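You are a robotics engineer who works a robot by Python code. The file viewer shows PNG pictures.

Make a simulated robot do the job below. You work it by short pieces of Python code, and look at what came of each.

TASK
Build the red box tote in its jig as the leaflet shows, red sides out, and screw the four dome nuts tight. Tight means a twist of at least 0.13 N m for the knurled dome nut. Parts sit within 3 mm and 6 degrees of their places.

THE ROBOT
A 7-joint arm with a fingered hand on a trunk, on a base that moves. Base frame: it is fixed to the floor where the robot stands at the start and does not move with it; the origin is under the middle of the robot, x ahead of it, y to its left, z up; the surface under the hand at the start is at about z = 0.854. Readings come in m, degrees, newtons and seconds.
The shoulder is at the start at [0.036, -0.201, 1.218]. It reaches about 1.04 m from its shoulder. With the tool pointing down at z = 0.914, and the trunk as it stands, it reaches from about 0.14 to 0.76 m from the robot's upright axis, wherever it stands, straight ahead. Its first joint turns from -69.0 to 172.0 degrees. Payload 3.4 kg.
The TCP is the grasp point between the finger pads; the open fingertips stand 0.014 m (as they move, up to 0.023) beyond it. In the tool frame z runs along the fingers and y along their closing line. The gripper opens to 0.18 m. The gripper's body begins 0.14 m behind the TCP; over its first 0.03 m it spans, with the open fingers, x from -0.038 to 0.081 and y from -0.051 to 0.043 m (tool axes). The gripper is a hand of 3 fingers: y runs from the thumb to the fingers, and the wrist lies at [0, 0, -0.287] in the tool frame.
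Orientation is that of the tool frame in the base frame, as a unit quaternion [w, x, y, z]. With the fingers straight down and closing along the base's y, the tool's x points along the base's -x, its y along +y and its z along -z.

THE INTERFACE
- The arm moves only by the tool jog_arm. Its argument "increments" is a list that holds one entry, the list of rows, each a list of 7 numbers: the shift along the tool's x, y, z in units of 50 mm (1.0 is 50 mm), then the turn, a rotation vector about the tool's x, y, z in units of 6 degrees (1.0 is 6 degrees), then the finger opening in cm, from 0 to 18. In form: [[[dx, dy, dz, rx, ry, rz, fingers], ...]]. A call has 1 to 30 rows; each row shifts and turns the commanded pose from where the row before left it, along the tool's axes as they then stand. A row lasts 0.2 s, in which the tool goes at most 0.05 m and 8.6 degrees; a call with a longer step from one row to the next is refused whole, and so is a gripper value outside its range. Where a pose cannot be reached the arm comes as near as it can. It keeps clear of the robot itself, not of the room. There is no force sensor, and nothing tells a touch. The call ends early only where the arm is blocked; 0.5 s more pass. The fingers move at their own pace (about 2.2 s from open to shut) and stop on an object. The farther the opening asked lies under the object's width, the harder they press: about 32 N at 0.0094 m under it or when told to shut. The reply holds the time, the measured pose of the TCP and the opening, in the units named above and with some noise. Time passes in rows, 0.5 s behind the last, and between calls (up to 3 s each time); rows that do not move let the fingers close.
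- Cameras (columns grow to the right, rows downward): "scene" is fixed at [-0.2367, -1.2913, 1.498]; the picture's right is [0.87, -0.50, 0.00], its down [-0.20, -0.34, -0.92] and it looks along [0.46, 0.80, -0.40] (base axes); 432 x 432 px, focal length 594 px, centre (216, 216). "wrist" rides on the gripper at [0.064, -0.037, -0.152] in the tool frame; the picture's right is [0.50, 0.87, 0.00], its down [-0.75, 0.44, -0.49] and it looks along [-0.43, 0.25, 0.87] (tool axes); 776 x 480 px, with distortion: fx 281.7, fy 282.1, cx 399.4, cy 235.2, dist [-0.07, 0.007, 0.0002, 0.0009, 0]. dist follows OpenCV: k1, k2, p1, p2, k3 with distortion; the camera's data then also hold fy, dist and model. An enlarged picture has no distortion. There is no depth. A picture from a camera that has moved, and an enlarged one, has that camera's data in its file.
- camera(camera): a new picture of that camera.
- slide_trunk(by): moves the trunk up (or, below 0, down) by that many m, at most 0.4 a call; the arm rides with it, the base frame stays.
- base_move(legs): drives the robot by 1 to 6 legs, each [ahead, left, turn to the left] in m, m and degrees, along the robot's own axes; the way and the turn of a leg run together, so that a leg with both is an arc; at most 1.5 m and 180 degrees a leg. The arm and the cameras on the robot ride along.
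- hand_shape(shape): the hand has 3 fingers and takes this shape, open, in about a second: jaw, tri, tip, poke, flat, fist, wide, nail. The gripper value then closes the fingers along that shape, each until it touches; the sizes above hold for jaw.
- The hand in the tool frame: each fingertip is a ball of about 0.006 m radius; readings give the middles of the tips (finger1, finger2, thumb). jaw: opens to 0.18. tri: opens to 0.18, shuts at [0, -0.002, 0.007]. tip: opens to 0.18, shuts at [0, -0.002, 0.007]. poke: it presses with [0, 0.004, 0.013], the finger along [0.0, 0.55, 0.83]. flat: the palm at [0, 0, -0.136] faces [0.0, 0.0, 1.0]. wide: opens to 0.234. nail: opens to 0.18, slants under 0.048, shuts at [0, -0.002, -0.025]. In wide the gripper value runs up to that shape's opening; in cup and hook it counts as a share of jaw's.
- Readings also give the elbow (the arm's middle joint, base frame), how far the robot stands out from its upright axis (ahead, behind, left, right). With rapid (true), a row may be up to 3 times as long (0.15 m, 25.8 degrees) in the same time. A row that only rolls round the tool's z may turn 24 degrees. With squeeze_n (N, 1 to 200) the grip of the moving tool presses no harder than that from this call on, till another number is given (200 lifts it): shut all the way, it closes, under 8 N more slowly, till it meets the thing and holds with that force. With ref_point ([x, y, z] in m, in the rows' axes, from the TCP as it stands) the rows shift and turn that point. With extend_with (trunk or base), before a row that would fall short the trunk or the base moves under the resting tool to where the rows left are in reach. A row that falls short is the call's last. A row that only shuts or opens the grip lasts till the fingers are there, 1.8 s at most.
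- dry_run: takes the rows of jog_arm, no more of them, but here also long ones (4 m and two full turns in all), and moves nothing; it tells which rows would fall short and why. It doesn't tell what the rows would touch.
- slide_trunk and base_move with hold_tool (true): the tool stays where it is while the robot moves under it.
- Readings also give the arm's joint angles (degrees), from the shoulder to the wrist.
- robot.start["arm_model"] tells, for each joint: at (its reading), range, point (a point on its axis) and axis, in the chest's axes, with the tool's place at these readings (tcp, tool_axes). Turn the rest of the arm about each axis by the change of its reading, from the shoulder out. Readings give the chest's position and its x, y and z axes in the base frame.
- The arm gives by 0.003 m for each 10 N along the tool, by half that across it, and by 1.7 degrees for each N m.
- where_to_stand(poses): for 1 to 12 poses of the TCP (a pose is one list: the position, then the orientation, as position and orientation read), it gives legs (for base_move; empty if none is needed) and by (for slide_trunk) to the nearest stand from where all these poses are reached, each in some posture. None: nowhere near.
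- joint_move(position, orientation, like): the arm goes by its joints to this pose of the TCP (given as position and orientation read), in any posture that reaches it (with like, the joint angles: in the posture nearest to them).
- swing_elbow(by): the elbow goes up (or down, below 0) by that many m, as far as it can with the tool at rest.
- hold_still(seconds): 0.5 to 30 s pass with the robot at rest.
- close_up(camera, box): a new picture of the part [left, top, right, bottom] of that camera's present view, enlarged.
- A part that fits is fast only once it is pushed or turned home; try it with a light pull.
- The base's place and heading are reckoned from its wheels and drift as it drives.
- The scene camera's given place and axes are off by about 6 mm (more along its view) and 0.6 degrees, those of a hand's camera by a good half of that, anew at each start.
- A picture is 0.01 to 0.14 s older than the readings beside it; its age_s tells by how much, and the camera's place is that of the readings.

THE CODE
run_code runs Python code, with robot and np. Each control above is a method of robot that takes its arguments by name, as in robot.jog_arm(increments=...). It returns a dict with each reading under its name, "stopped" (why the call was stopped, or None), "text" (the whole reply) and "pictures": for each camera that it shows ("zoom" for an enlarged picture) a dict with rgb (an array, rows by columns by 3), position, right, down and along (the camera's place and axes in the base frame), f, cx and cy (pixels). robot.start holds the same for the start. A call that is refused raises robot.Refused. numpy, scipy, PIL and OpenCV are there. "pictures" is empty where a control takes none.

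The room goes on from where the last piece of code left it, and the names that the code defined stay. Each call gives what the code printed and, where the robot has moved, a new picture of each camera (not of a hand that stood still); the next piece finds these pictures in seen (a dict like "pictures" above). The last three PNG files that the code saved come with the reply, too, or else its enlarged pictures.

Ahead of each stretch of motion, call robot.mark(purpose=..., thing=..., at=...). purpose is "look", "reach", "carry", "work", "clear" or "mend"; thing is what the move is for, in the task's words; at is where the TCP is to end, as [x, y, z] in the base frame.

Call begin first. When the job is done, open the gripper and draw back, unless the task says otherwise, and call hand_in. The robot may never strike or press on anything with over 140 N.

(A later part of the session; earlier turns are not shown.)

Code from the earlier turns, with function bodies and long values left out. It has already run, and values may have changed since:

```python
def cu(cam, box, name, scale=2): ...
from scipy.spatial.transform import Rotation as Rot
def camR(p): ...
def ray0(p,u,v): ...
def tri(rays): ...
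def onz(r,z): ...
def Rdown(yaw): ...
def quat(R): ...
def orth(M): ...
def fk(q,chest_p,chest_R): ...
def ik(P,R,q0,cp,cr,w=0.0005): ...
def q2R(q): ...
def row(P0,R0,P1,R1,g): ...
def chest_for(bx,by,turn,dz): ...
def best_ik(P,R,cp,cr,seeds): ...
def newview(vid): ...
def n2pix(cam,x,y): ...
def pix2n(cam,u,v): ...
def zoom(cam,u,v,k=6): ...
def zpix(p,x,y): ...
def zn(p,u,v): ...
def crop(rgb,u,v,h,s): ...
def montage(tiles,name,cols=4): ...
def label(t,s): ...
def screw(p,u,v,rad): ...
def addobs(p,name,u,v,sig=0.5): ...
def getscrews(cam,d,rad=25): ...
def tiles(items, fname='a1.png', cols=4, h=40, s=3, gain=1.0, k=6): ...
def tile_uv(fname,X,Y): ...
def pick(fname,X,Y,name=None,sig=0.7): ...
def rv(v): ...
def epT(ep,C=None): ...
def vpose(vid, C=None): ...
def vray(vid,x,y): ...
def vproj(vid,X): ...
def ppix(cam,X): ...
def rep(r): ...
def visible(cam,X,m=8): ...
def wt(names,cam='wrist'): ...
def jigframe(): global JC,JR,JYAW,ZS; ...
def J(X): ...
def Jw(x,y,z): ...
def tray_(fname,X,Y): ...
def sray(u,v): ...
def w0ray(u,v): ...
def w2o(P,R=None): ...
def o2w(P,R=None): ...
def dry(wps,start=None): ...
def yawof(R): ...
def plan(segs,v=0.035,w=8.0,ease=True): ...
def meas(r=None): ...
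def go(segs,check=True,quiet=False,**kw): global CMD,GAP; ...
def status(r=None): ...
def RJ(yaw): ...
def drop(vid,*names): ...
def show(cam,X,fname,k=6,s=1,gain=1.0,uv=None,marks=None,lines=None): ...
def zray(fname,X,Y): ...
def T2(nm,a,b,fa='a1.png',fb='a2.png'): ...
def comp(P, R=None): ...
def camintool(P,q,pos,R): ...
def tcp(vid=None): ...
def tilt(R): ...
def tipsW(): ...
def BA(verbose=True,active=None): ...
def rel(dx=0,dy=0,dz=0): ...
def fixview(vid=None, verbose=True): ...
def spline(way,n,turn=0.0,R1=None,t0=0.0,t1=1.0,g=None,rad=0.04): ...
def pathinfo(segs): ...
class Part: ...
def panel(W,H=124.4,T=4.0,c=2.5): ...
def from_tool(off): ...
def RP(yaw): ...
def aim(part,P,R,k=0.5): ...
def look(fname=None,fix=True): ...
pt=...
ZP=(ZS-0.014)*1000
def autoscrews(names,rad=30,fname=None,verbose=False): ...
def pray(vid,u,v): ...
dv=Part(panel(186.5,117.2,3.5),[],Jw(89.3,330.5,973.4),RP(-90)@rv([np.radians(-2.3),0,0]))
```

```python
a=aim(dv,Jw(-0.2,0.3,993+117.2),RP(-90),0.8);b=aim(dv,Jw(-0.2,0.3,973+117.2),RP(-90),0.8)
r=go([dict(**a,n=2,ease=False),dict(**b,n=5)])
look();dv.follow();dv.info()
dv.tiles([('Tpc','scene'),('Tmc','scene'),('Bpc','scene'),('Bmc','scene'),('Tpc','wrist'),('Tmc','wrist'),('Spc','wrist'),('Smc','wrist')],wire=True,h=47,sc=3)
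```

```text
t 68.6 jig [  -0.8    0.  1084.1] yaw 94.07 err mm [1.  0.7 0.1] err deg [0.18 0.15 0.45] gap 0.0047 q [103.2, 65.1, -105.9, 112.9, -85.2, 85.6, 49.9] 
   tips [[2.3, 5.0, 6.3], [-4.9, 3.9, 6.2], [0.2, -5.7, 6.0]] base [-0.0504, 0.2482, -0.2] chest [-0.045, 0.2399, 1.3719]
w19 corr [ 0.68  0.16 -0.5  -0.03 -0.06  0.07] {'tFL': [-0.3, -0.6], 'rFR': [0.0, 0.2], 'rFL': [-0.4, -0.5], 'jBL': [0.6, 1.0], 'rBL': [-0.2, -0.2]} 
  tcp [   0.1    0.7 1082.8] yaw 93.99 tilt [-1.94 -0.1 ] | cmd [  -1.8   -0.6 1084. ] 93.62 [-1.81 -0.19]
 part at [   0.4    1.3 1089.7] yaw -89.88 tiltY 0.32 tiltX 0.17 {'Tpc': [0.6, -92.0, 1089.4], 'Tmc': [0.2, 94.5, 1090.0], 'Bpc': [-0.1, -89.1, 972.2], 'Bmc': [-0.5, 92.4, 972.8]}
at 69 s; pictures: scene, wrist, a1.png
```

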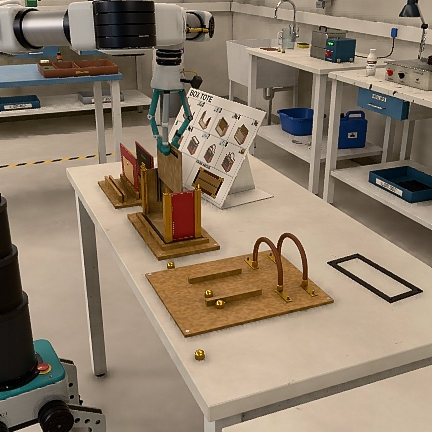

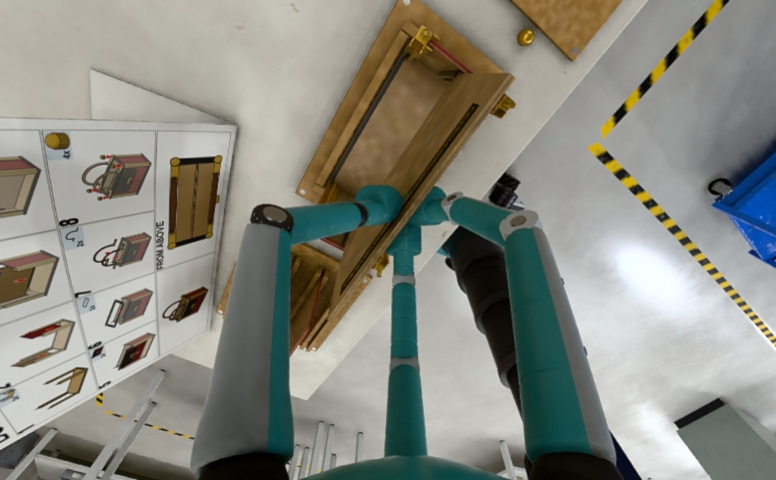

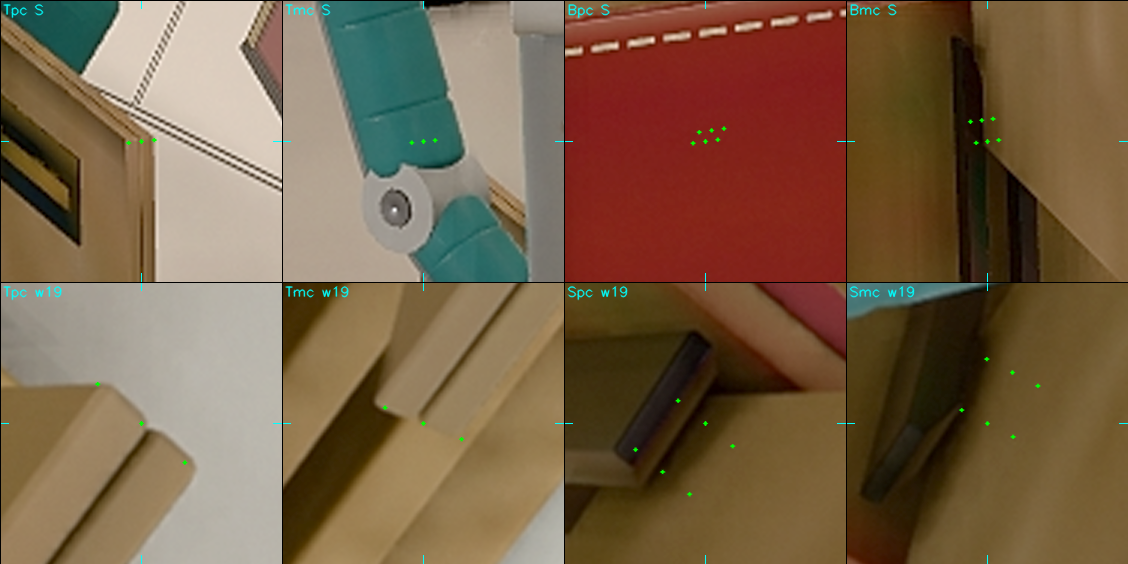

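```python
r=go([dict(**aim(dv,Jw(0,0.2,986.8),RP(-90),0.8),v=0.011)])
look();dv.follow();dv.info()
dv.tiles([('Tpc','wrist'),('Tmc','wrist'),('Tpc','scene'),('Tmc','scene')],wire=True,h=60,sc=2.4)
show('scene',Jw(0,0,935),'a2.png',k=4,s=2,gain=1.3,lines=[(Jw(-1.75,-90,870),Jw(-1.75,90,870))])
```

```text
t 71.4 jig [ -1.3  -1.4 981.9] yaw 93.58 err mm [0.4 0.1 1. ] err deg [0.19 0.1  0.01] gap 0.0047 q [95.5, 63.4, -111.6, 111.1, -93.0, 74.6, 51.2] 
   tips [[2.3, 5.0, 6.3], [-4.9, 3.9, 6.2], [0.2, -5.7, 6.0]] base [-0.0503, 0.2482, -0.2] chest [-0.0436, 0.2395, 1.3666]
jFR area ratio 0.22 dropped; jFL area ratio 0.1 dropped; rFL area ratio 0.54 dropped; w20 corr [ 0.85  0.58  1.54  0.04 -0.04 -0.  ] {'tFL': [0.0, -0.0], 'rBR': [-0.3, 0.2], 'rBL': [0.1, -0.1]} 
  tcp [  0.1  -0.7 980.9] yaw 93.53 tilt [-1.53 -0.23] | cmd [ -1.7  -1.5 980.9] 93.57 [-1.51 -0.34]
 part at [  0.3  -0.1 987.8] yaw -90.34 tiltY -0.08 tiltX 0.02 {'Tpc': [-0.2, -93.4, 987.8], 'Tmc': [0.9, 93.1, 987.9], 'Bpc': [-0.1, -90.8, 870.6], 'Bmc': [1.0, 90.7, 870.7]}
at 71 s; pictures: scene, wrist, a1.png, a2.png
```

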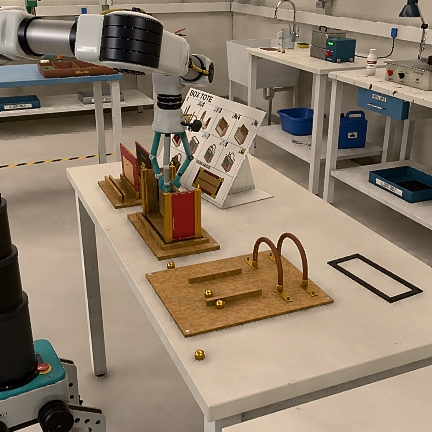

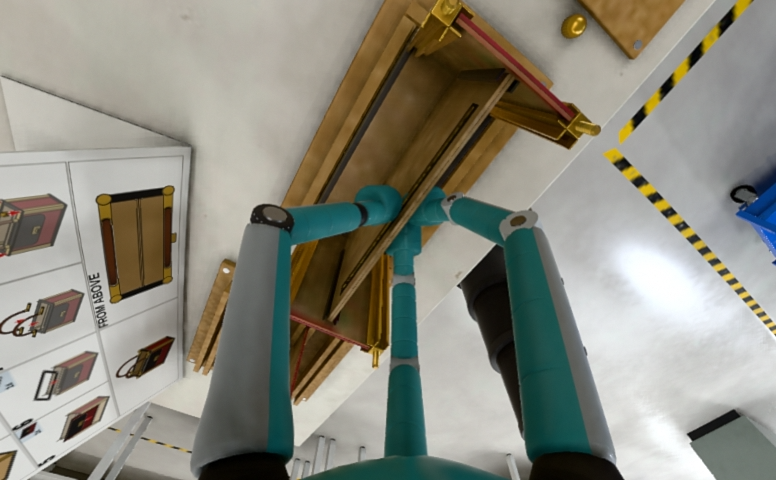

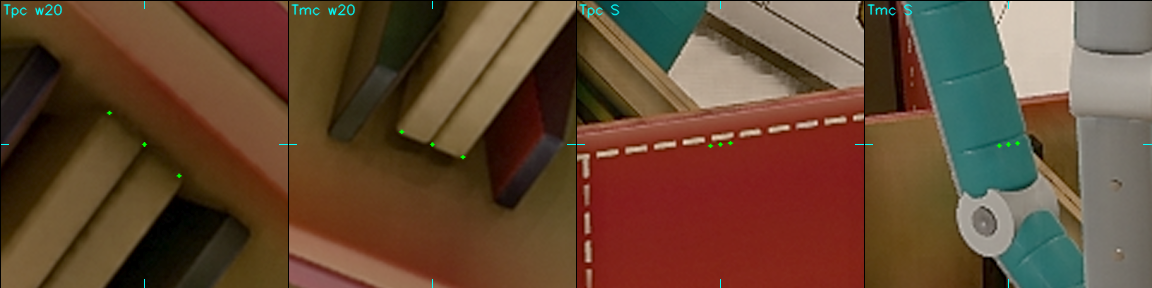

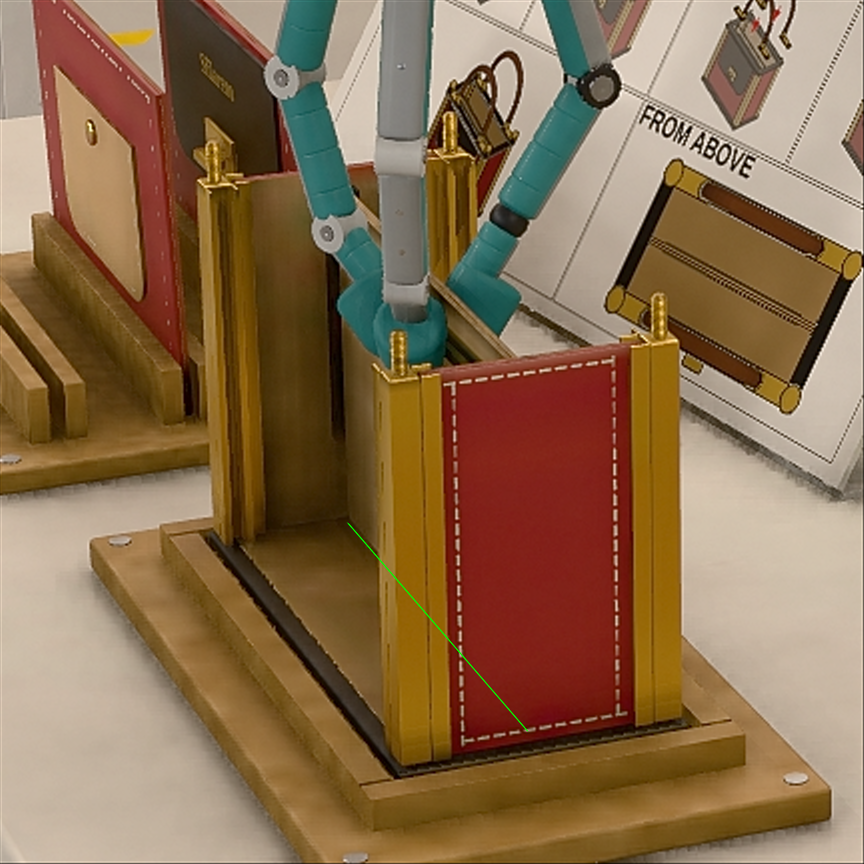

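```python
robot.mark(purpose='clear',thing='divider',at=w2o(rel(0,0,60)).tolist())
r=go([dict(g=2.8,n=1)],quiet=True)
robot.mark(purpose='reach',thing='back panel',at=w2o(Jw(-22,329,975)).tolist())
segs=spline([rel(0,0,65),Jw(-22,328.5,1045),Jw(-22,328.5,997)],21,R1=RJ(89.8),t0=0.15,t1=0.85,rad=0.03,g=2.8);pathinfo(segs)
r=go(segs)
look()
bk=Part(panel(180,124.4,3.5),[],Jw(-19.5,329.5,980.7),RP(-90)@rv([np.radians(2.0),0,0]));bk.key=pt.key;bk.info()
bk.tiles([('Tpc','scene'),('Tmc','scene'),('Bpc','scene'),('Tpc','wrist'),('Tmc','wrist'),('Spc','wrist')],'a2.png',wire=True,cols=3,h=50,sc=3)
show('scene',Jw(0,0,935),'a1.png',k=4,s=2,gain=1.3)
```

```text
rows 21 max step 23.49579274531996 max turn 0.27712892465799543
[([-2, -1, 986], 94), ([-2, -1, 997], 94), ([-2, -1, 1015], 94), ([-2, 5, 1037], 93), ([-3, 26, 1046], 93), ([-5, 50, 1046], 93), ([-6, 73, 1046], 93), ([-8, 96, 1046], 92), ([-9, 120, 1046], 92), ([-11, 143, 1045], 92), ([-12, 167, 1045], 92), ([-14, 190, 1045], 91), ([-15, 214, 1045], 91), ([-16, 237, 1045], 91), ([-18, 261, 1045], 91), ([-19, 284, 1045], 90), ([-21, 307, 1044], 90), ([-22, 325, 1031], 90), ([-22, 328, 1013], 90), ([-22, 328, 1002], 90), ([-22, 328, 997], 90)]
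t 77.3 jig [-22.7 330.1 997.5] yaw 90.01 err mm [-0.7  1.6  0.5] err deg [0.08 0.09 0.21] gap 0.0283 q [93.8, 15.2, -106.3, 94.7, -87.9, 74.5, 86.0] 
   tips [[17.6, 10.1, 7.4], [-18.3, 10.9, 7.6], [0.1, -20.7, 6.9]] base [-0.0503, 0.2482, -0.2] chest [-0.0431, 0.245, 1.3659]
w21 corr [ 0.24  0.8   0.48  0.04 -0.02  0.01] {'rFR': [-0.0, -0.0], 'rBL': [-0.1, 0.1]} 
  tcp [-20.9 330.  997.5] yaw 89.91 tilt [ 0.1  -0.02] | cmd [-22.  328.5 997. ] 89.8 [-0.  0.]
 part at [-19.5 329.5 980.7] yaw -90.00 tiltY -2.00 tiltX -0.00 {'Tpc': [-19.5, 239.5, 980.7], 'Tmc': [-19.5, 419.5, 980.7], 'Bpc': [-15.2, 242.0, 856.4], 'Bmc': [-15.2, 417.0, 856.4]}
at 77 s; pictures: scene, wrist, a2.png, a1.png
```

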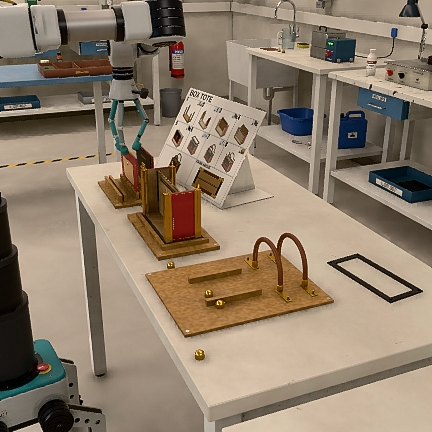

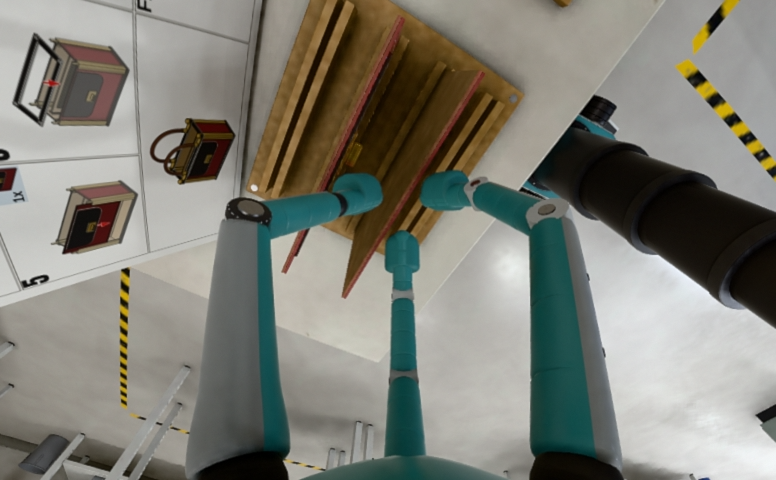

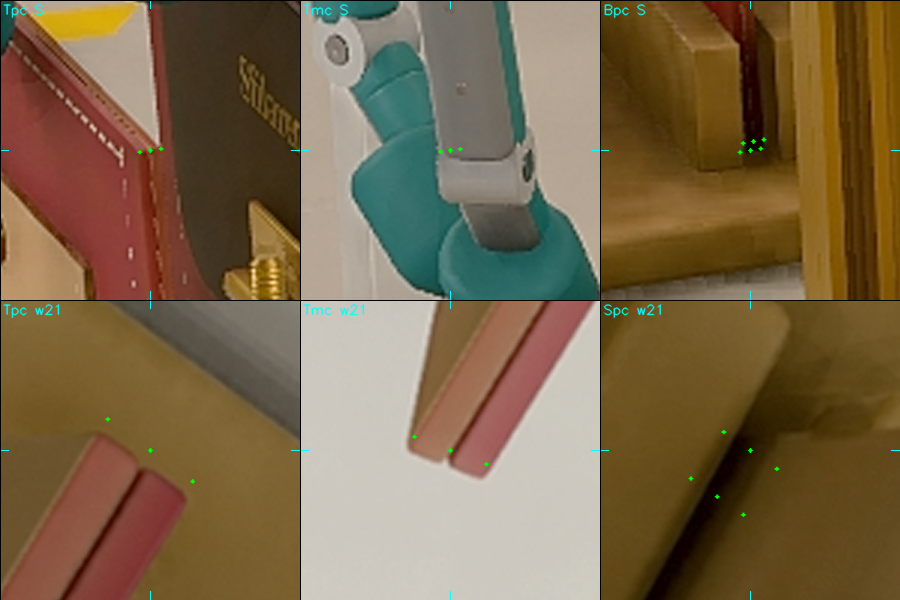

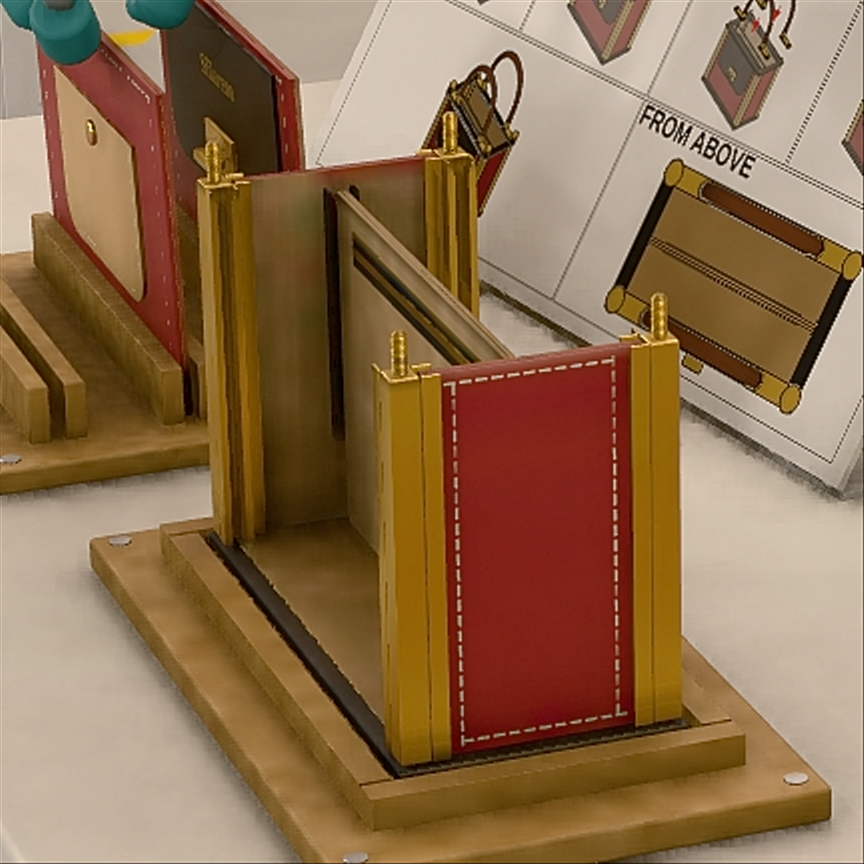

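```python
r=go([dict(P=rel(0,0.2,-22),n=5),dict(g=0,n=1)],squeeze_n=24)
look();bk.P=Jw(-19.5,330.1,980.7);bk.attach()
if r and not r['stopped'] and 0.001<r['finger_gap']<0.013:
    robot.mark(purpose='carry',thing='back panel',at=w2o(Jw(41,0,989)).tolist())
    r=go([dict(P=rel(0,0,165),v=0.026)],quiet=True)
    tgt=Jw(42.5,0,1014+124.4-5.5)
    segs=spline([Jw(35,60,1146),tgt],25,turn=180,R1=RJ(270),t0=0.0,t1=1.0,rad=0.05);pathinfo(segs)
    r=go(segs)
    look();bk.follow();bk.info()
    bk.tiles([('Tpc','scene'),('Tmc','scene'),('Bpc','scene'),('Bmc','scene'),('Tpc','wrist'),('Tmc','wrist'),('Spc','wrist'),('Smc','wrist')],wire=True,h=94,sc=1.5)
```

```text
t 80.2 jig [-21.9 330.1 975.5] yaw 90.01 err mm [0.1 1.4 0.5] err deg [0.08 0.09 0.21] gap 0.0042 q [91.9, 14.7, -107.4, 93.7, -89.6, 73.0, 85.9] 
   tips [[3.8, 3.0, 5.5], [-3.9, 3.0, 7.0], [0.0, -7.5, 5.8]] base [-0.0504, 0.2482, -0.2] chest [-0.0431, 0.2449, 1.3658]
w22 corr [ 0.58 -0.06 -0.66 -0.02 -0.01 -0.1 ] {'rFR': [-0.0, 0.2], 'rBL': [-0.1, -0.3]} 
  tcp [-20.2 330.2 975.1] yaw 89.95 tilt [ 0.02 -0.04] | cmd [-22.  328.7 975. ] 89.8 [-0.  0.]
rows 25 max step 15.336852834233817 max turn 7.208000000000016
[([-21, 326, 1140], 97), ([-20, 318, 1140], 104), ([-17, 307, 1140], 111), ([-14, 292, 1141], 119), ([-11, 277, 1141], 126), ([-8, 262, 1141], 133), ([-5, 247, 1142], 140), ([-1, 232, 1142], 147), ([2, 217, 1142], 155), ([5, 202, 1143], 162), ([8, 187, 1143], 169), ([11, 172, 1144], 176), ([14, 157, 1144], 184), ([18, 142, 1144], -169), ([21, 127, 1145], -162), ([24, 112, 1145], -155), ([27, 97, 1145], -148), ([30, 82, 1145], -140), ([33, 67, 1144], -133), ([35, 52, 1142], -126), ([38, 37, 1140], -119), ([40, 22, 1138], -112), ([41, 10, 1135], -104), ([42, 3, 1134], -97), ([42, 0, 1133], -90)]
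t 87.9 jig [  43.7   -0.6 1133.5] yaw -89.74 err mm [ 1.2 -0.6  0.6] err deg [-0.08 -0.09  0.26] gap 0.0047 q [98.0, 62.7, -91.6, 105.9, -85.5, 94.2, -129.8] 
   tips [[4.4, 4.3, 5.9], [-3.3, 4.0, 7.0], [-0.3, -6.7, 5.8]] base [-0.0503, 0.2482, -0.2] chest [-0.0455, 0.2394, 1.3678]
w23 corr [ 0.37  0.25 -0.28  0.04 -0.03 -0.06] {'tFL': [-0.1, 0.1], 'tFR': [-0.5, -0.6], 'jFR': [0.6, 0.6], 'jBL': [-0.1, -0.2]} 
  tcp [  43.4    0.5 1132. ] yaw -89.74 tilt [0.   0.02] | cmd [  42.5    0.  1132.9] -90.0 [ 0. -0.]
 part at [  42.7    0.6 1137.6] yaw 90.32 tiltY 1.98 tiltX -0.02 {'Tpc': [42.2, 90.6, 1137.6], 'Tmc': [43.2, -89.4, 1137.6], 'Bpc': [37.9, 88.0, 1013.3], 'Bmc': [38.9, -87.0, 1013.3]}
at 88 s; pictures: scene, wrist, a1.png
```

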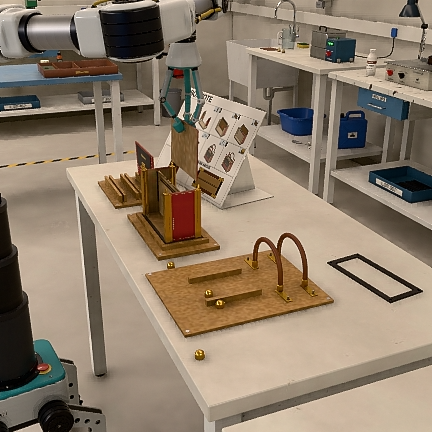

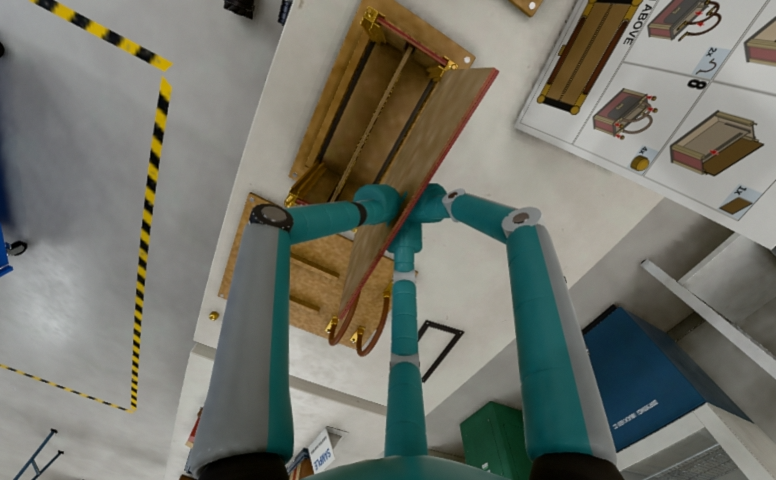

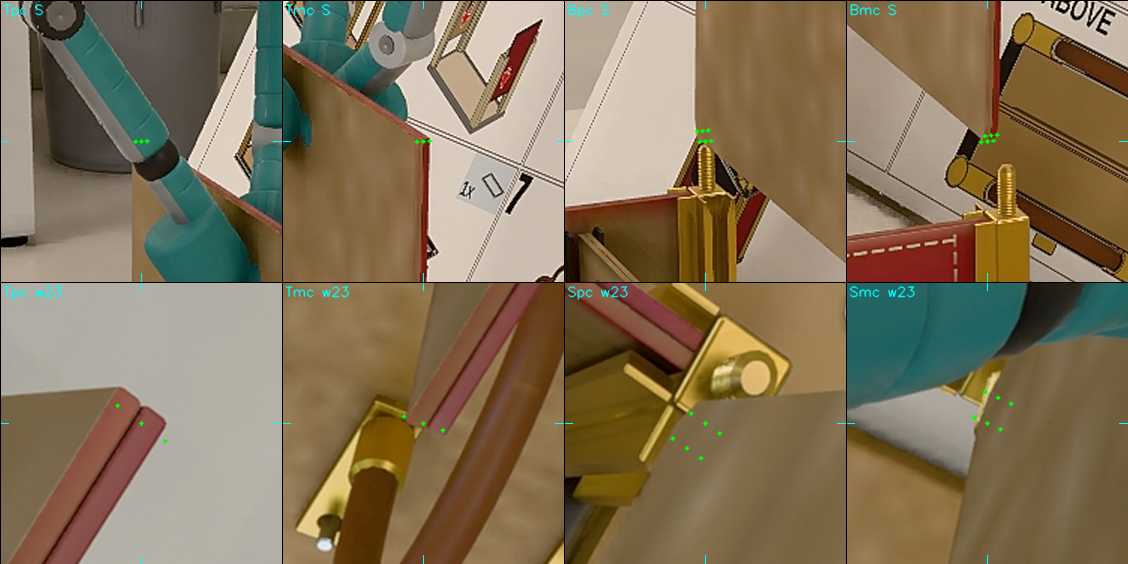

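```python
bk.tiles([('Tmc','scene'),('Bpc','scene'),('Bmc','scene'),('Tpc','wrist'),('Tmc','wrist'),('Spc','wrist')],wire=False,h=40,sc=4,cols=3)
tiles(wt(['sBL','sFL','sFR']),'a2.png',cols=3)
```

```text
at 88 s; pictures: a1.png, a2.png
```

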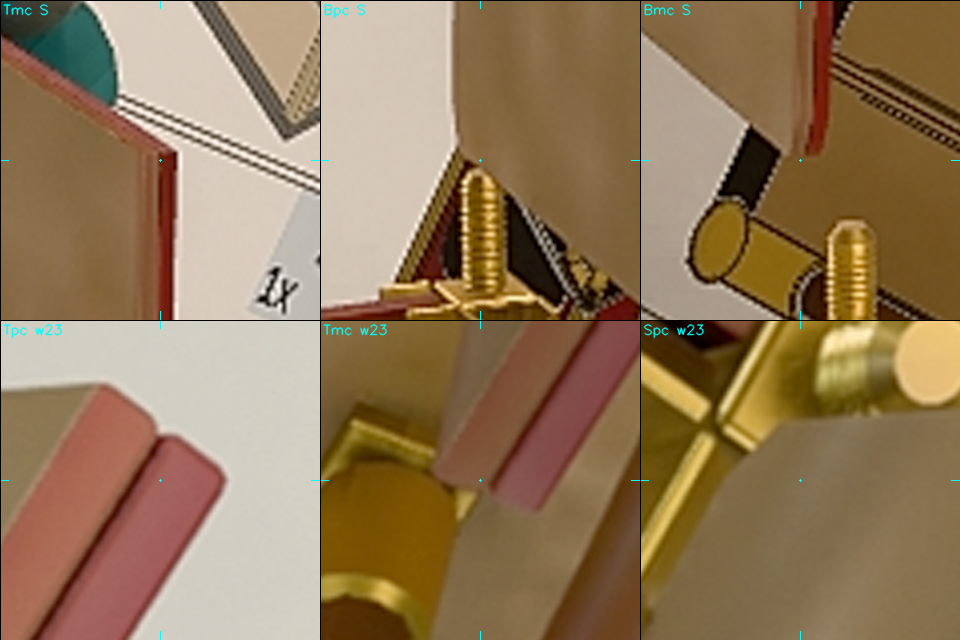

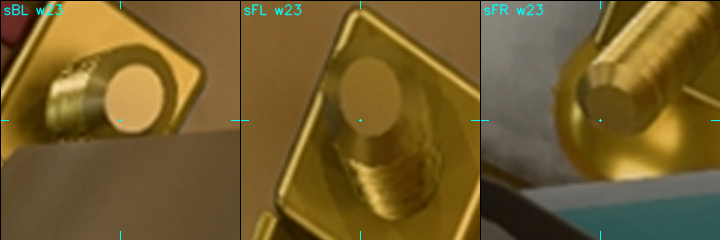

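```python
for xy in [(134,98),(370,94),(613,110)]: print(J(onz(tray_('a2.png',*xy),ZS)).round(2))
bk.obs=[]
for xy,k,sg in [((160,155),'Tmc',1),((458,150),'Bpi',1.5),((803,156),'Bmc',1.5),((161,432),'Tpc',1),((486,492),'Tmc',1),((781,424),'Spi',1.5),((738,463),'Bpi',2.5)]: bk.pick('a1.png',*xy,k,sg)
bk.fit();bk.attach();print(bk.Pi*1000,np.degrees(Rot.from_matrix(bk.Ri@np.diag([1.,-1,-1])).as_rotvec()))
tiles(wt(['sFL','sBL','sFR','sBR'],'scene'),'a2.png',cols=4,h=20,s=6)
```

```text
[  41.03   97.12 1008.92]
[ -40.98   97.09 1008.92]
[ -40.53  -94.96 1008.92]
fit [('S', 'Tmc', [0.1, -0.6]), ('S', 'Bpi', [0.3, -1.0]), ('S', 'Bmc', [0.2, -1.1]), ('w23', 'Tpc', [-0.1, 0.2]), ('w23', 'Tmc', [0.1, -0.6]), ('w23', 'Spi', [-0.1, -0.9]), ('w23', 'Bpi', [-0.6, 2.4])] 
 moved [-0.4  0.4  1.2] [ 0.37 -0.35  0.37] sd [0.08 0.09 0.17 0.09 0.1  0.05]
 part at [  42.3    1.  1138.8] yaw 90.69 tiltY 1.62 tiltX 0.33 {'Tpc': [41.2, 90.9, 1139.3], 'Tmc': [43.4, -89.0, 1138.3], 'Bpc': [37.7, 89.2, 1015.0], 'Bmc': [39.8, -85.8, 1013.9]}
[ 0.4862 -1.0578 -6.7973] [ 1.6269  0.3188 -0.429 ]
at 88 s; pictures: a2.png
```

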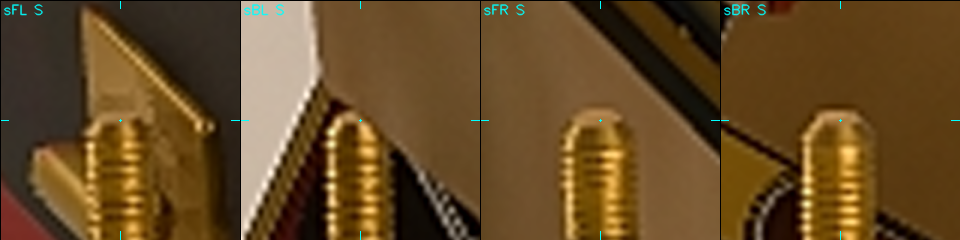

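```python
TO=np.array([0.1,1.0,0])
def Tw(x,y,z): return Jw(x+TO[0],y+TO[1],z)
r=go([dict(**aim(bk,Tw(41,0,ZP+124.4+2.5),RP(90)),n=5)])
look();bk.follow();bk.info()
bk.tiles([('Tmc','scene'),('Bpc','scene'),('Bmc','scene'),('Tpc','wrist'),('Tmc','wrist'),('Spc','wrist')],wire=True,h=53,sc=3,cols=3)
```

```text
t 89.2 jig [  42.3   -0.4 1116.5] yaw -90.15 err mm [ 0.4 -0.6  1. ] err deg [ 0.36 -0.24  0.42] gap 0.0047 q [96.5, 63.5, -92.0, 107.9, -87.9, 91.7, -128.3] 
   tips [[4.4, 4.3, 5.9], [-3.3, 4.0, 7.0], [-0.3, -6.7, 5.8]] base [-0.0503, 0.2482, -0.2] chest [-0.0454, 0.2395, 1.3678]
w24 corr [-0.8   1.07  0.41  0.02  0.07 -0.01] {'tFL': [-0.7, 0.2], 'tFR': [-0.3, -0.2], 'jFR': [1.1, 0.3], 'jBL': [-0.2, -0.4]} 
  tcp [  42.5    1.2 1114.7] yaw -90.2 tilt [ 1.67 -0.03] | cmd [  41.9    0.2 1115.5] -90.57 [ 1.62 -0.34]
 part at [  41.2    1.7 1121.4] yaw 90.23 tiltY -0.05 tiltX 0.29 {'Tpc': [40.9, 91.7, 1121.9], 'Tmc': [41.6, -88.3, 1121.0], 'Bpc': [41.0, 89.8, 997.5], 'Bmc': [41.7, -85.2, 996.6]}
at 89 s; pictures: scene, wrist, a1.png
```

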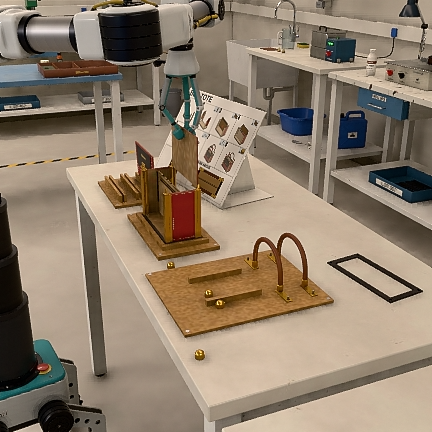

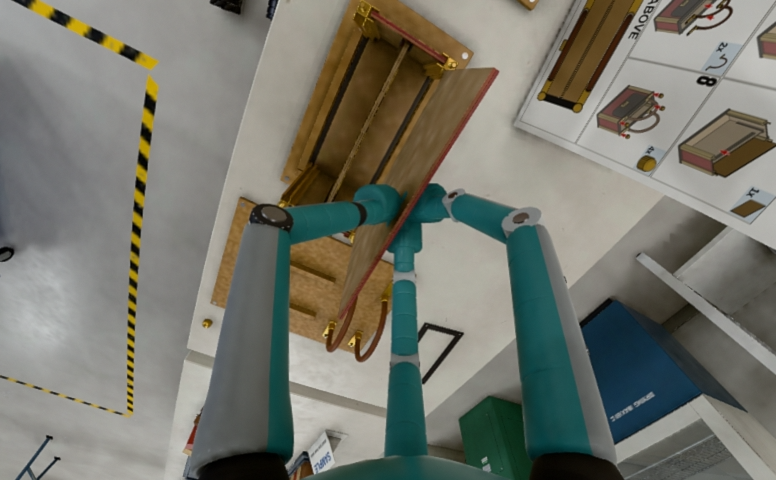

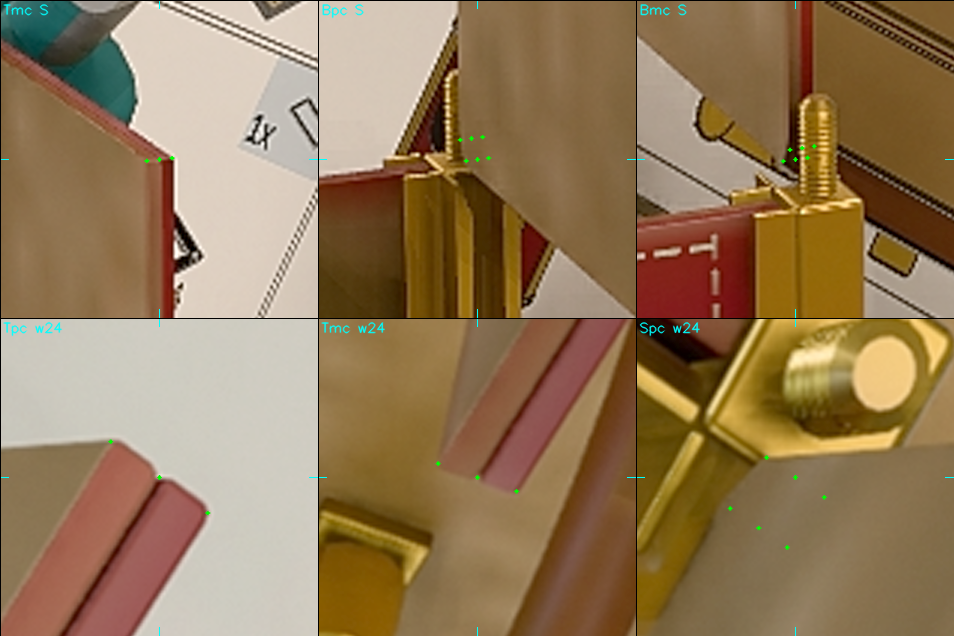

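```python
a=aim(bk,Tw(41,0,ZP+124.4+0.5),RP(90),0.85);b=aim(bk,Tw(41,0,ZP+124.4-25),RP(90),0.85)
r=go([dict(**a,n=2,ease=False),dict(**b,n=6)])
look();bk.follow();bk.info()
bk.tiles([('Tmc','scene'),('Bpc','scene'),('Bmc','scene'),('Tpc','wrist'),('Tmc','wrist'),('Spc','wrist')],wire=True,h=53,sc=3,cols=3)
```

```text
t 91.4 jig [  42.7    1.1 1088.1] yaw -90.8 err mm [ 0.8  1.4 -0.2] err deg [ 0.02  0.25 -0.07] gap 0.0047 q [94.5, 63.3, -94.1, 107.9, -89.9, 88.8, -127.5] 
   tips [[4.4, 4.3, 5.9], [-3.3, 4.0, 7.0], [-0.3, -6.7, 5.8]] base [-0.0503, 0.2482, -0.2] chest [-0.0444, 0.24, 1.371]
w25 corr [-0.63  0.47 -0.69  0.03  0.04  0.01] {'tFL': [-0.3, 0.2], 'tFR': [-0.2, -0.2], 'jFR': [0.7, 0.0], 'jBL': [-0.3, -0.2]} 
  tcp [  42.7    1.  1087.3] yaw -90.7 tilt [ 1.36 -0.46] | cmd [  41.9   -0.3 1088.3] -90.74 [ 1.58 -0.59]
 part at [  41.5    1.6 1094.1] yaw 89.74 tiltY 0.27 tiltX -0.13 {'Tpc': [41.9, 91.6, 1093.9], 'Tmc': [41.1, -88.4, 1094.3], 'Bpc': [41.3, 88.8, 969.5], 'Bmc': [40.5, -86.2, 969.9]}
at 91 s; pictures: scene, wrist, a1.png
```

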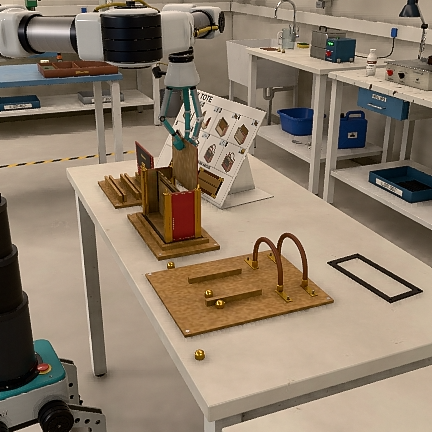

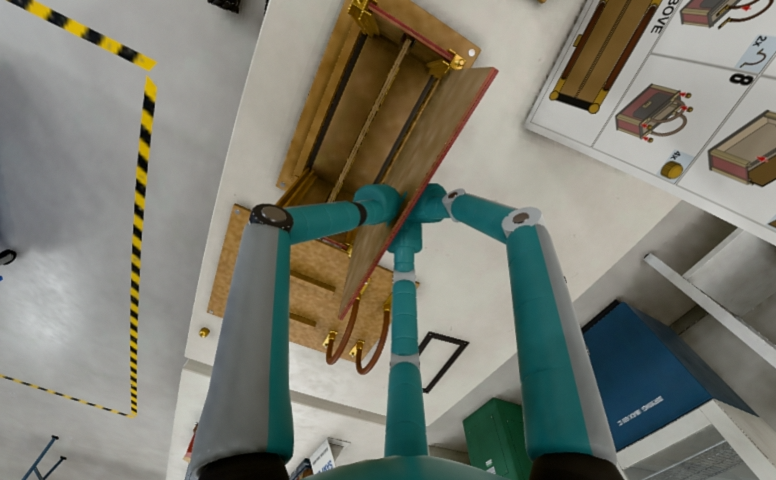

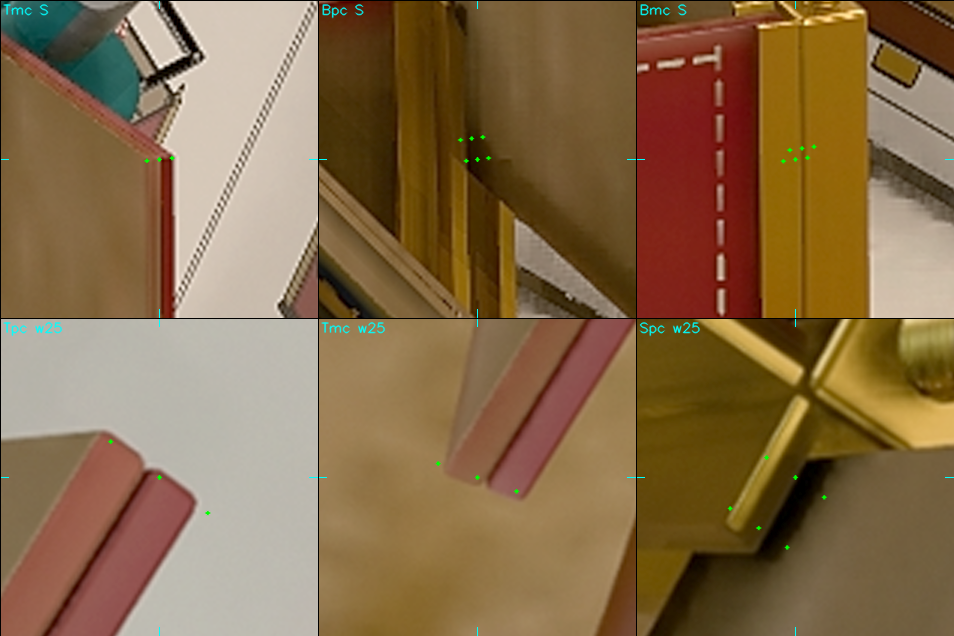

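```python
bk.R=rv([0,0,np.radians(0.3)])@bk.R;bk.attach()
r=go([dict(**aim(bk,Tw(41,0,994.0),RP(90),0.8),v=0.011)])
look();bk.follow();bk.info()
bk.tiles([('Tmc','scene'),('Tpc','scene'),('Tpc','wrist'),('Tmc','wrist')],wire=True,h=47,sc=3,cols=4)
show('scene',Jw(0,0,935),'a2.png',k=4,s=2,gain=1.3)
```

```text
t 94.2 jig [ 42.6  -0.2 988.8] yaw -90.73 err mm [0.9 0.4 0.8] err deg [ 0.22 -0.16  0.04] gap 0.0047 q [84.9, 62.6, -97.0, 106.7, -97.7, 78.6, -127.0] 
   tips [[4.4, 4.3, 5.9], [-3.3, 4.0, 7.0], [-0.3, -6.7, 5.8]] base [-0.0503, 0.2482, -0.2] chest [-0.0445, 0.24, 1.371]
w26 corr [-1.24 -0.03 -0.13  0.05  0.03 -0.06] {'tFL': [-0.1, 0.2], 'tFR': [-0.1, -0.4]} 
  tcp [ 42.4   1.  987.6] yaw -90.7 tilt [ 1.9  -0.19] | cmd [ 41.7  -0.6 988. ] -90.77 [ 1.8  -0.43]
 part at [ 41.1   1.5 994.3] yaw 90.03 tiltY -0.28 tiltX 0.14 {'Tpc': [41.1, 91.5, 994.5], 'Tmc': [41.2, -88.5, 994.1], 'Bpc': [41.7, 89.3, 870.1], 'Bmc': [41.8, -85.7, 869.7]}
at 94 s; pictures: scene, wrist, a1.png, a2.png
```

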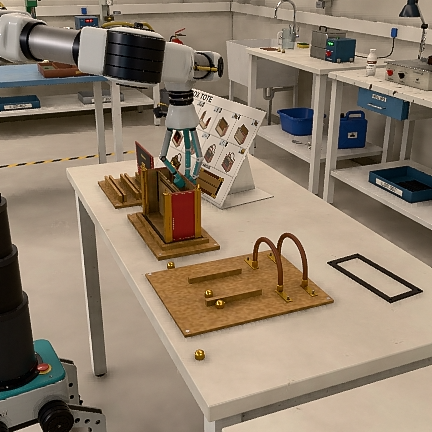

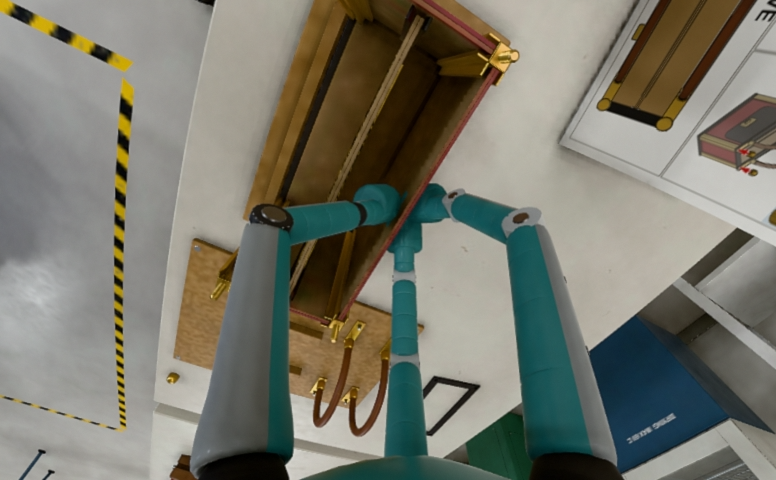

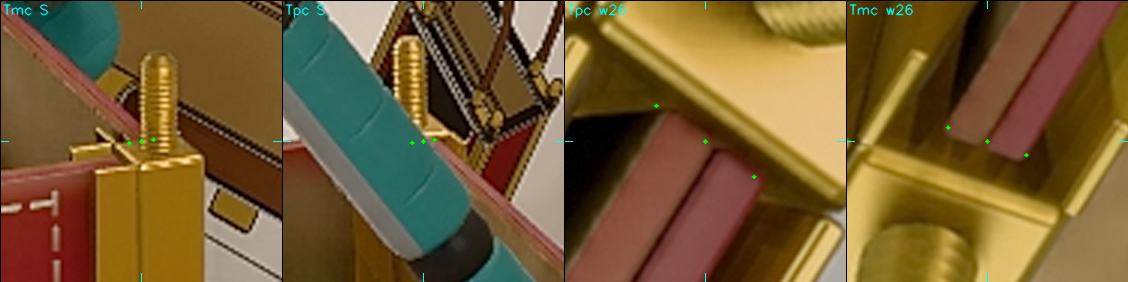

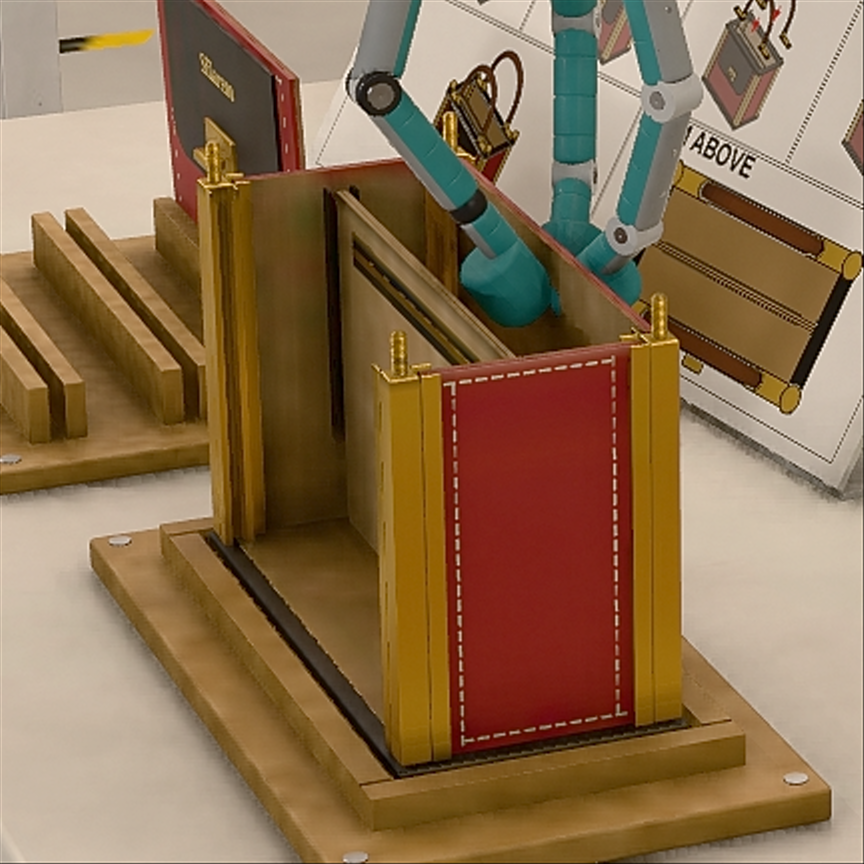

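```python
robot.mark(purpose='clear',thing='back panel',at=w2o(rel(0,0,55)).tolist())
r=go([dict(g=2.0,n=1)],quiet=True)
robot.mark(purpose='reach',thing='front panel',at=w2o(Jw(29,329,975)).tolist())
segs=spline([rel(0,0,58),Jw(29,328.5,1045),Jw(29,328.5,997)],21,R1=RJ(269.8),t0=0.15,t1=0.85,rad=0.03,g=lambda i:2.0 if i<4 else 2.8);pathinfo(segs)
r=go(segs)
look()
fr=Part(panel(180,124.4,3.5),[],Jw(29.3,329.5,980.7),RP(90)@rv([np.radians(-2.3),0,0]));fr.key=pt.key;fr.info()
fr.tiles([('Tpc','scene'),('Tmc','scene'),('Bmc','scene'),('Tpc','wrist'),('Tmc','wrist'),('Spc','wrist')],'a2.png',wire=True,cols=3,h=50,sc=3)
```

```text
rows 21 max step 23.035848728811057 max turn 0.1318528938689115
[([42, -1, 993], -91), ([42, -1, 1004], -91), ([42, 0, 1022], -91), ([41, 10, 1041], -91), ([40, 32, 1046], -91), ([40, 55, 1046], -91), ([39, 78, 1046], -91), ([38, 101, 1046], -91), ([37, 124, 1046], -91), ([36, 147, 1046], -91), ([35, 170, 1045], -90), ([34, 194, 1045], -90), ([33, 217, 1045], -90), ([32, 240, 1045], -90), ([32, 263, 1045], -90), ([31, 286, 1045], -90), ([30, 309, 1044], -90), ([29, 326, 1030], -90), ([29, 328, 1013], -90), ([29, 328, 1002], -90), ([29, 328, 997], -90)]
t 100.1 jig [ 28.7 329.2 996.3] yaw -89.83 err mm [-0.3  0.7 -0.7] err deg [ 0.01 -0.16  0.37] gap 0.0286 q [86.3, 16.3, -96.8, 86.2, -93.5, 81.9, -102.6] 
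   tips [[17.3, 10.4, 7.0], [-18.2, 9.6, 6.7], [0.1, -21.4, 6.9]] base [-0.0503, 0.2482, -0.2] chest [-0.044, 0.2431, 1.3669]
w27 corr [ 0.29  0.29 -0.09 -0.04 -0.03  0.05] {'tFL': [0.1, 0.0], 'tBL': [-0.4, 0.4], 'rFR': [0.6, 1.1], 'jBL': [-0.8, -0.8], 'rBL': [0.2, -0.6]} 
  tcp [ 29.5 330.  996.1] yaw -89.89 tilt [-0.02  0.09] | cmd [ 29.  328.5 997. ] -90.2 [-0.  0.]
 part at [ 29.3 329.5 980.7] yaw 90.00 tiltY -2.30 tiltX -0.00 {'Tpc': [29.3, 419.5, 980.7], 'Tmc': [29.3, 239.5, 980.7], 'Bpc': [34.3, 417.0, 856.4], 'Bmc': [34.3, 242.0, 856.4]}
at 100 s; pictures: scene, wrist, a2.png
```

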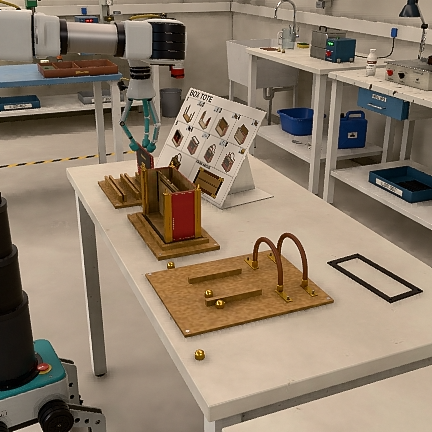

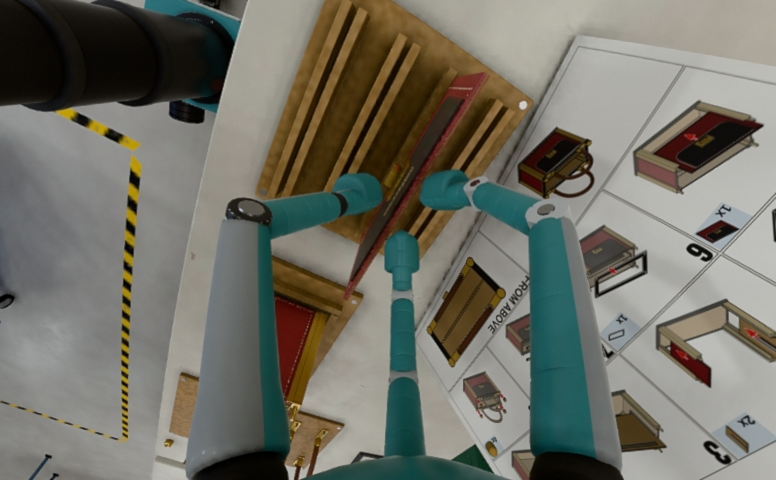

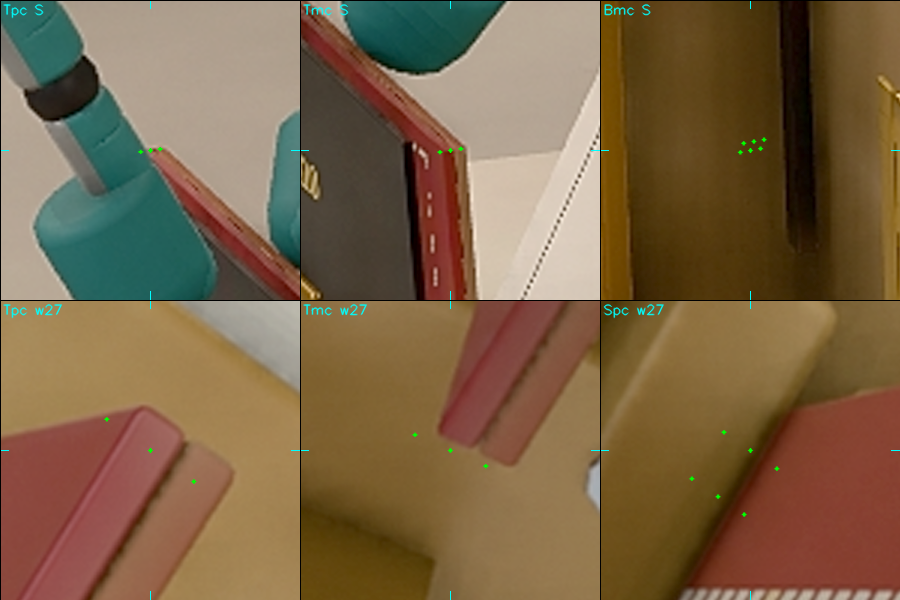

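```python
r=go([dict(P=rel(0.6,0.4,-22.5),n=5),dict(g=0,n=1)],squeeze_n=26)
look();fr.P=Jw(30.3,330.5,980.7);fr.attach()
if r and not r['stopped'] and 0.001<r['finger_gap']<0.013:
    robot.mark(purpose='carry',thing='front panel',at=w2o(Jw(-41,0,988)).tolist())
    a=aim(fr,Tw(-41,0,1014+124.4),RP(90),0)
    segs=spline([rel(0,0,172),a['P']+[0,0,0.014],a['P']],24,R1=a['R'],t0=0.3,t1=0.9,rad=0.04);pathinfo(segs)
    r=go(segs)
    look();fr.follow();fr.info()
    fr.tiles([('Tpc','scene'),('Tmc','scene'),('Bpc','scene'),('Bmc','scene'),('Tpc','wrist'),('Tmc','wrist'),('Spc','wrist'),('Smc','wrist')],wire=True,h=70,sc=2)
```

```text
t 102.9 jig [ 29.2 330.  974.6] yaw -89.83 err mm [-0.4  1.1  0.1] err deg [ 0.01 -0.16  0.37] gap 0.0058 q [84.6, 16.0, -97.8, 85.2, -94.9, 80.3, -102.9] 
   tips [[3.7, 4.1, 7.4], [-5.1, 4.9, 5.7], [0.2, -9.2, 6.6]] base [-0.0504, 0.2482, -0.2] chest [-0.0439, 0.2432, 1.3668]
w28 corr [ 0.72  0.13  1.22  0.05  0.02 -0.09] {'tFL': [0.1, 0.7], 'tBL': [0.3, -0.3], 'jBL': [-1.2, -0.8], 'rBL': [0.7, 0.5]} 
  tcp [ 29.5 330.7 973.4] yaw -89.89 tilt [0.05 0.1 ] | cmd [ 29.6 328.9 974.5] -90.2 [-0.  0.]
rows 24 max step 23.87020999543398 max turn 0.15801195940992835
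[([30, 329, 979], -90), ([30, 329, 991], -90), ([30, 329, 1009], -90), ([30, 329, 1033], -90), ([30, 329, 1057], -90), ([30, 329, 1081], -90), ([30, 329, 1105], -90), ([29, 325, 1128], -90), ([25, 308, 1144], -90), ([20, 285, 1146], -90), ([15, 262, 1146], -90), ([10, 238, 1146], -90), ([5, 215, 1146], -90), ([0, 192, 1146], -90), ([-6, 168, 1146], -90), ([-11, 145, 1146], -90), ([-16, 122, 1146], -90), ([-21, 98, 1146], -90), ([-26, 75, 1145], -90), ([-31, 52, 1145], -90), ([-36, 28, 1145], -90), ([-40, 11, 1142], -90), ([-42, 2, 1136], -90), ([-42, 1, 1131], -90)]
t 108.2 jig [ -39.6    1.7 1129.9] yaw -89.82 err mm [ 2.4  0.5 -1.3] err deg [-0.32 -0.07  0.07] gap 0.0069 q [96.8, 68.3, -89.4, 119.4, -83.0, 96.2, -121.5] 
   tips [[3.0, 4.0, 6.0], [-3.9, 3.5, 5.5], [0.0, -7.1, 4.9]] base [-0.0504, 0.2482, -0.2] chest [-0.0445, 0.2407, 1.3646]
w29 corr [ 0.05 -0.37  0.28  0.01 -0.03  0.03] {'tBL': [0.2, -0.1], 'jFL': [-0.2, 0.3], 'rBR': [0.9, 0.3], 'jBL': [-0.7, -0.5]} 
  tcp [ -40.9    2.1 1130.1] yaw -89.86 tilt [-2.17 -0.11] | cmd [ -42.     1.2 1131.2] -89.89 [-2.25  0.1 ]
 part at [ -39.8    1.9 1137.3] yaw 90.04 tiltY -0.08 tiltX -0.21 {'Tpc': [-39.8, 91.9, 1137.0], 'Tmc': [-39.7, -88.1, 1137.7], 'Bpc': [-39.7, 88.9, 1012.6], 'Bmc': [-39.5, -86.1, 1013.3]}
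at 108 s; pictures: scene, wrist, a1.png
```

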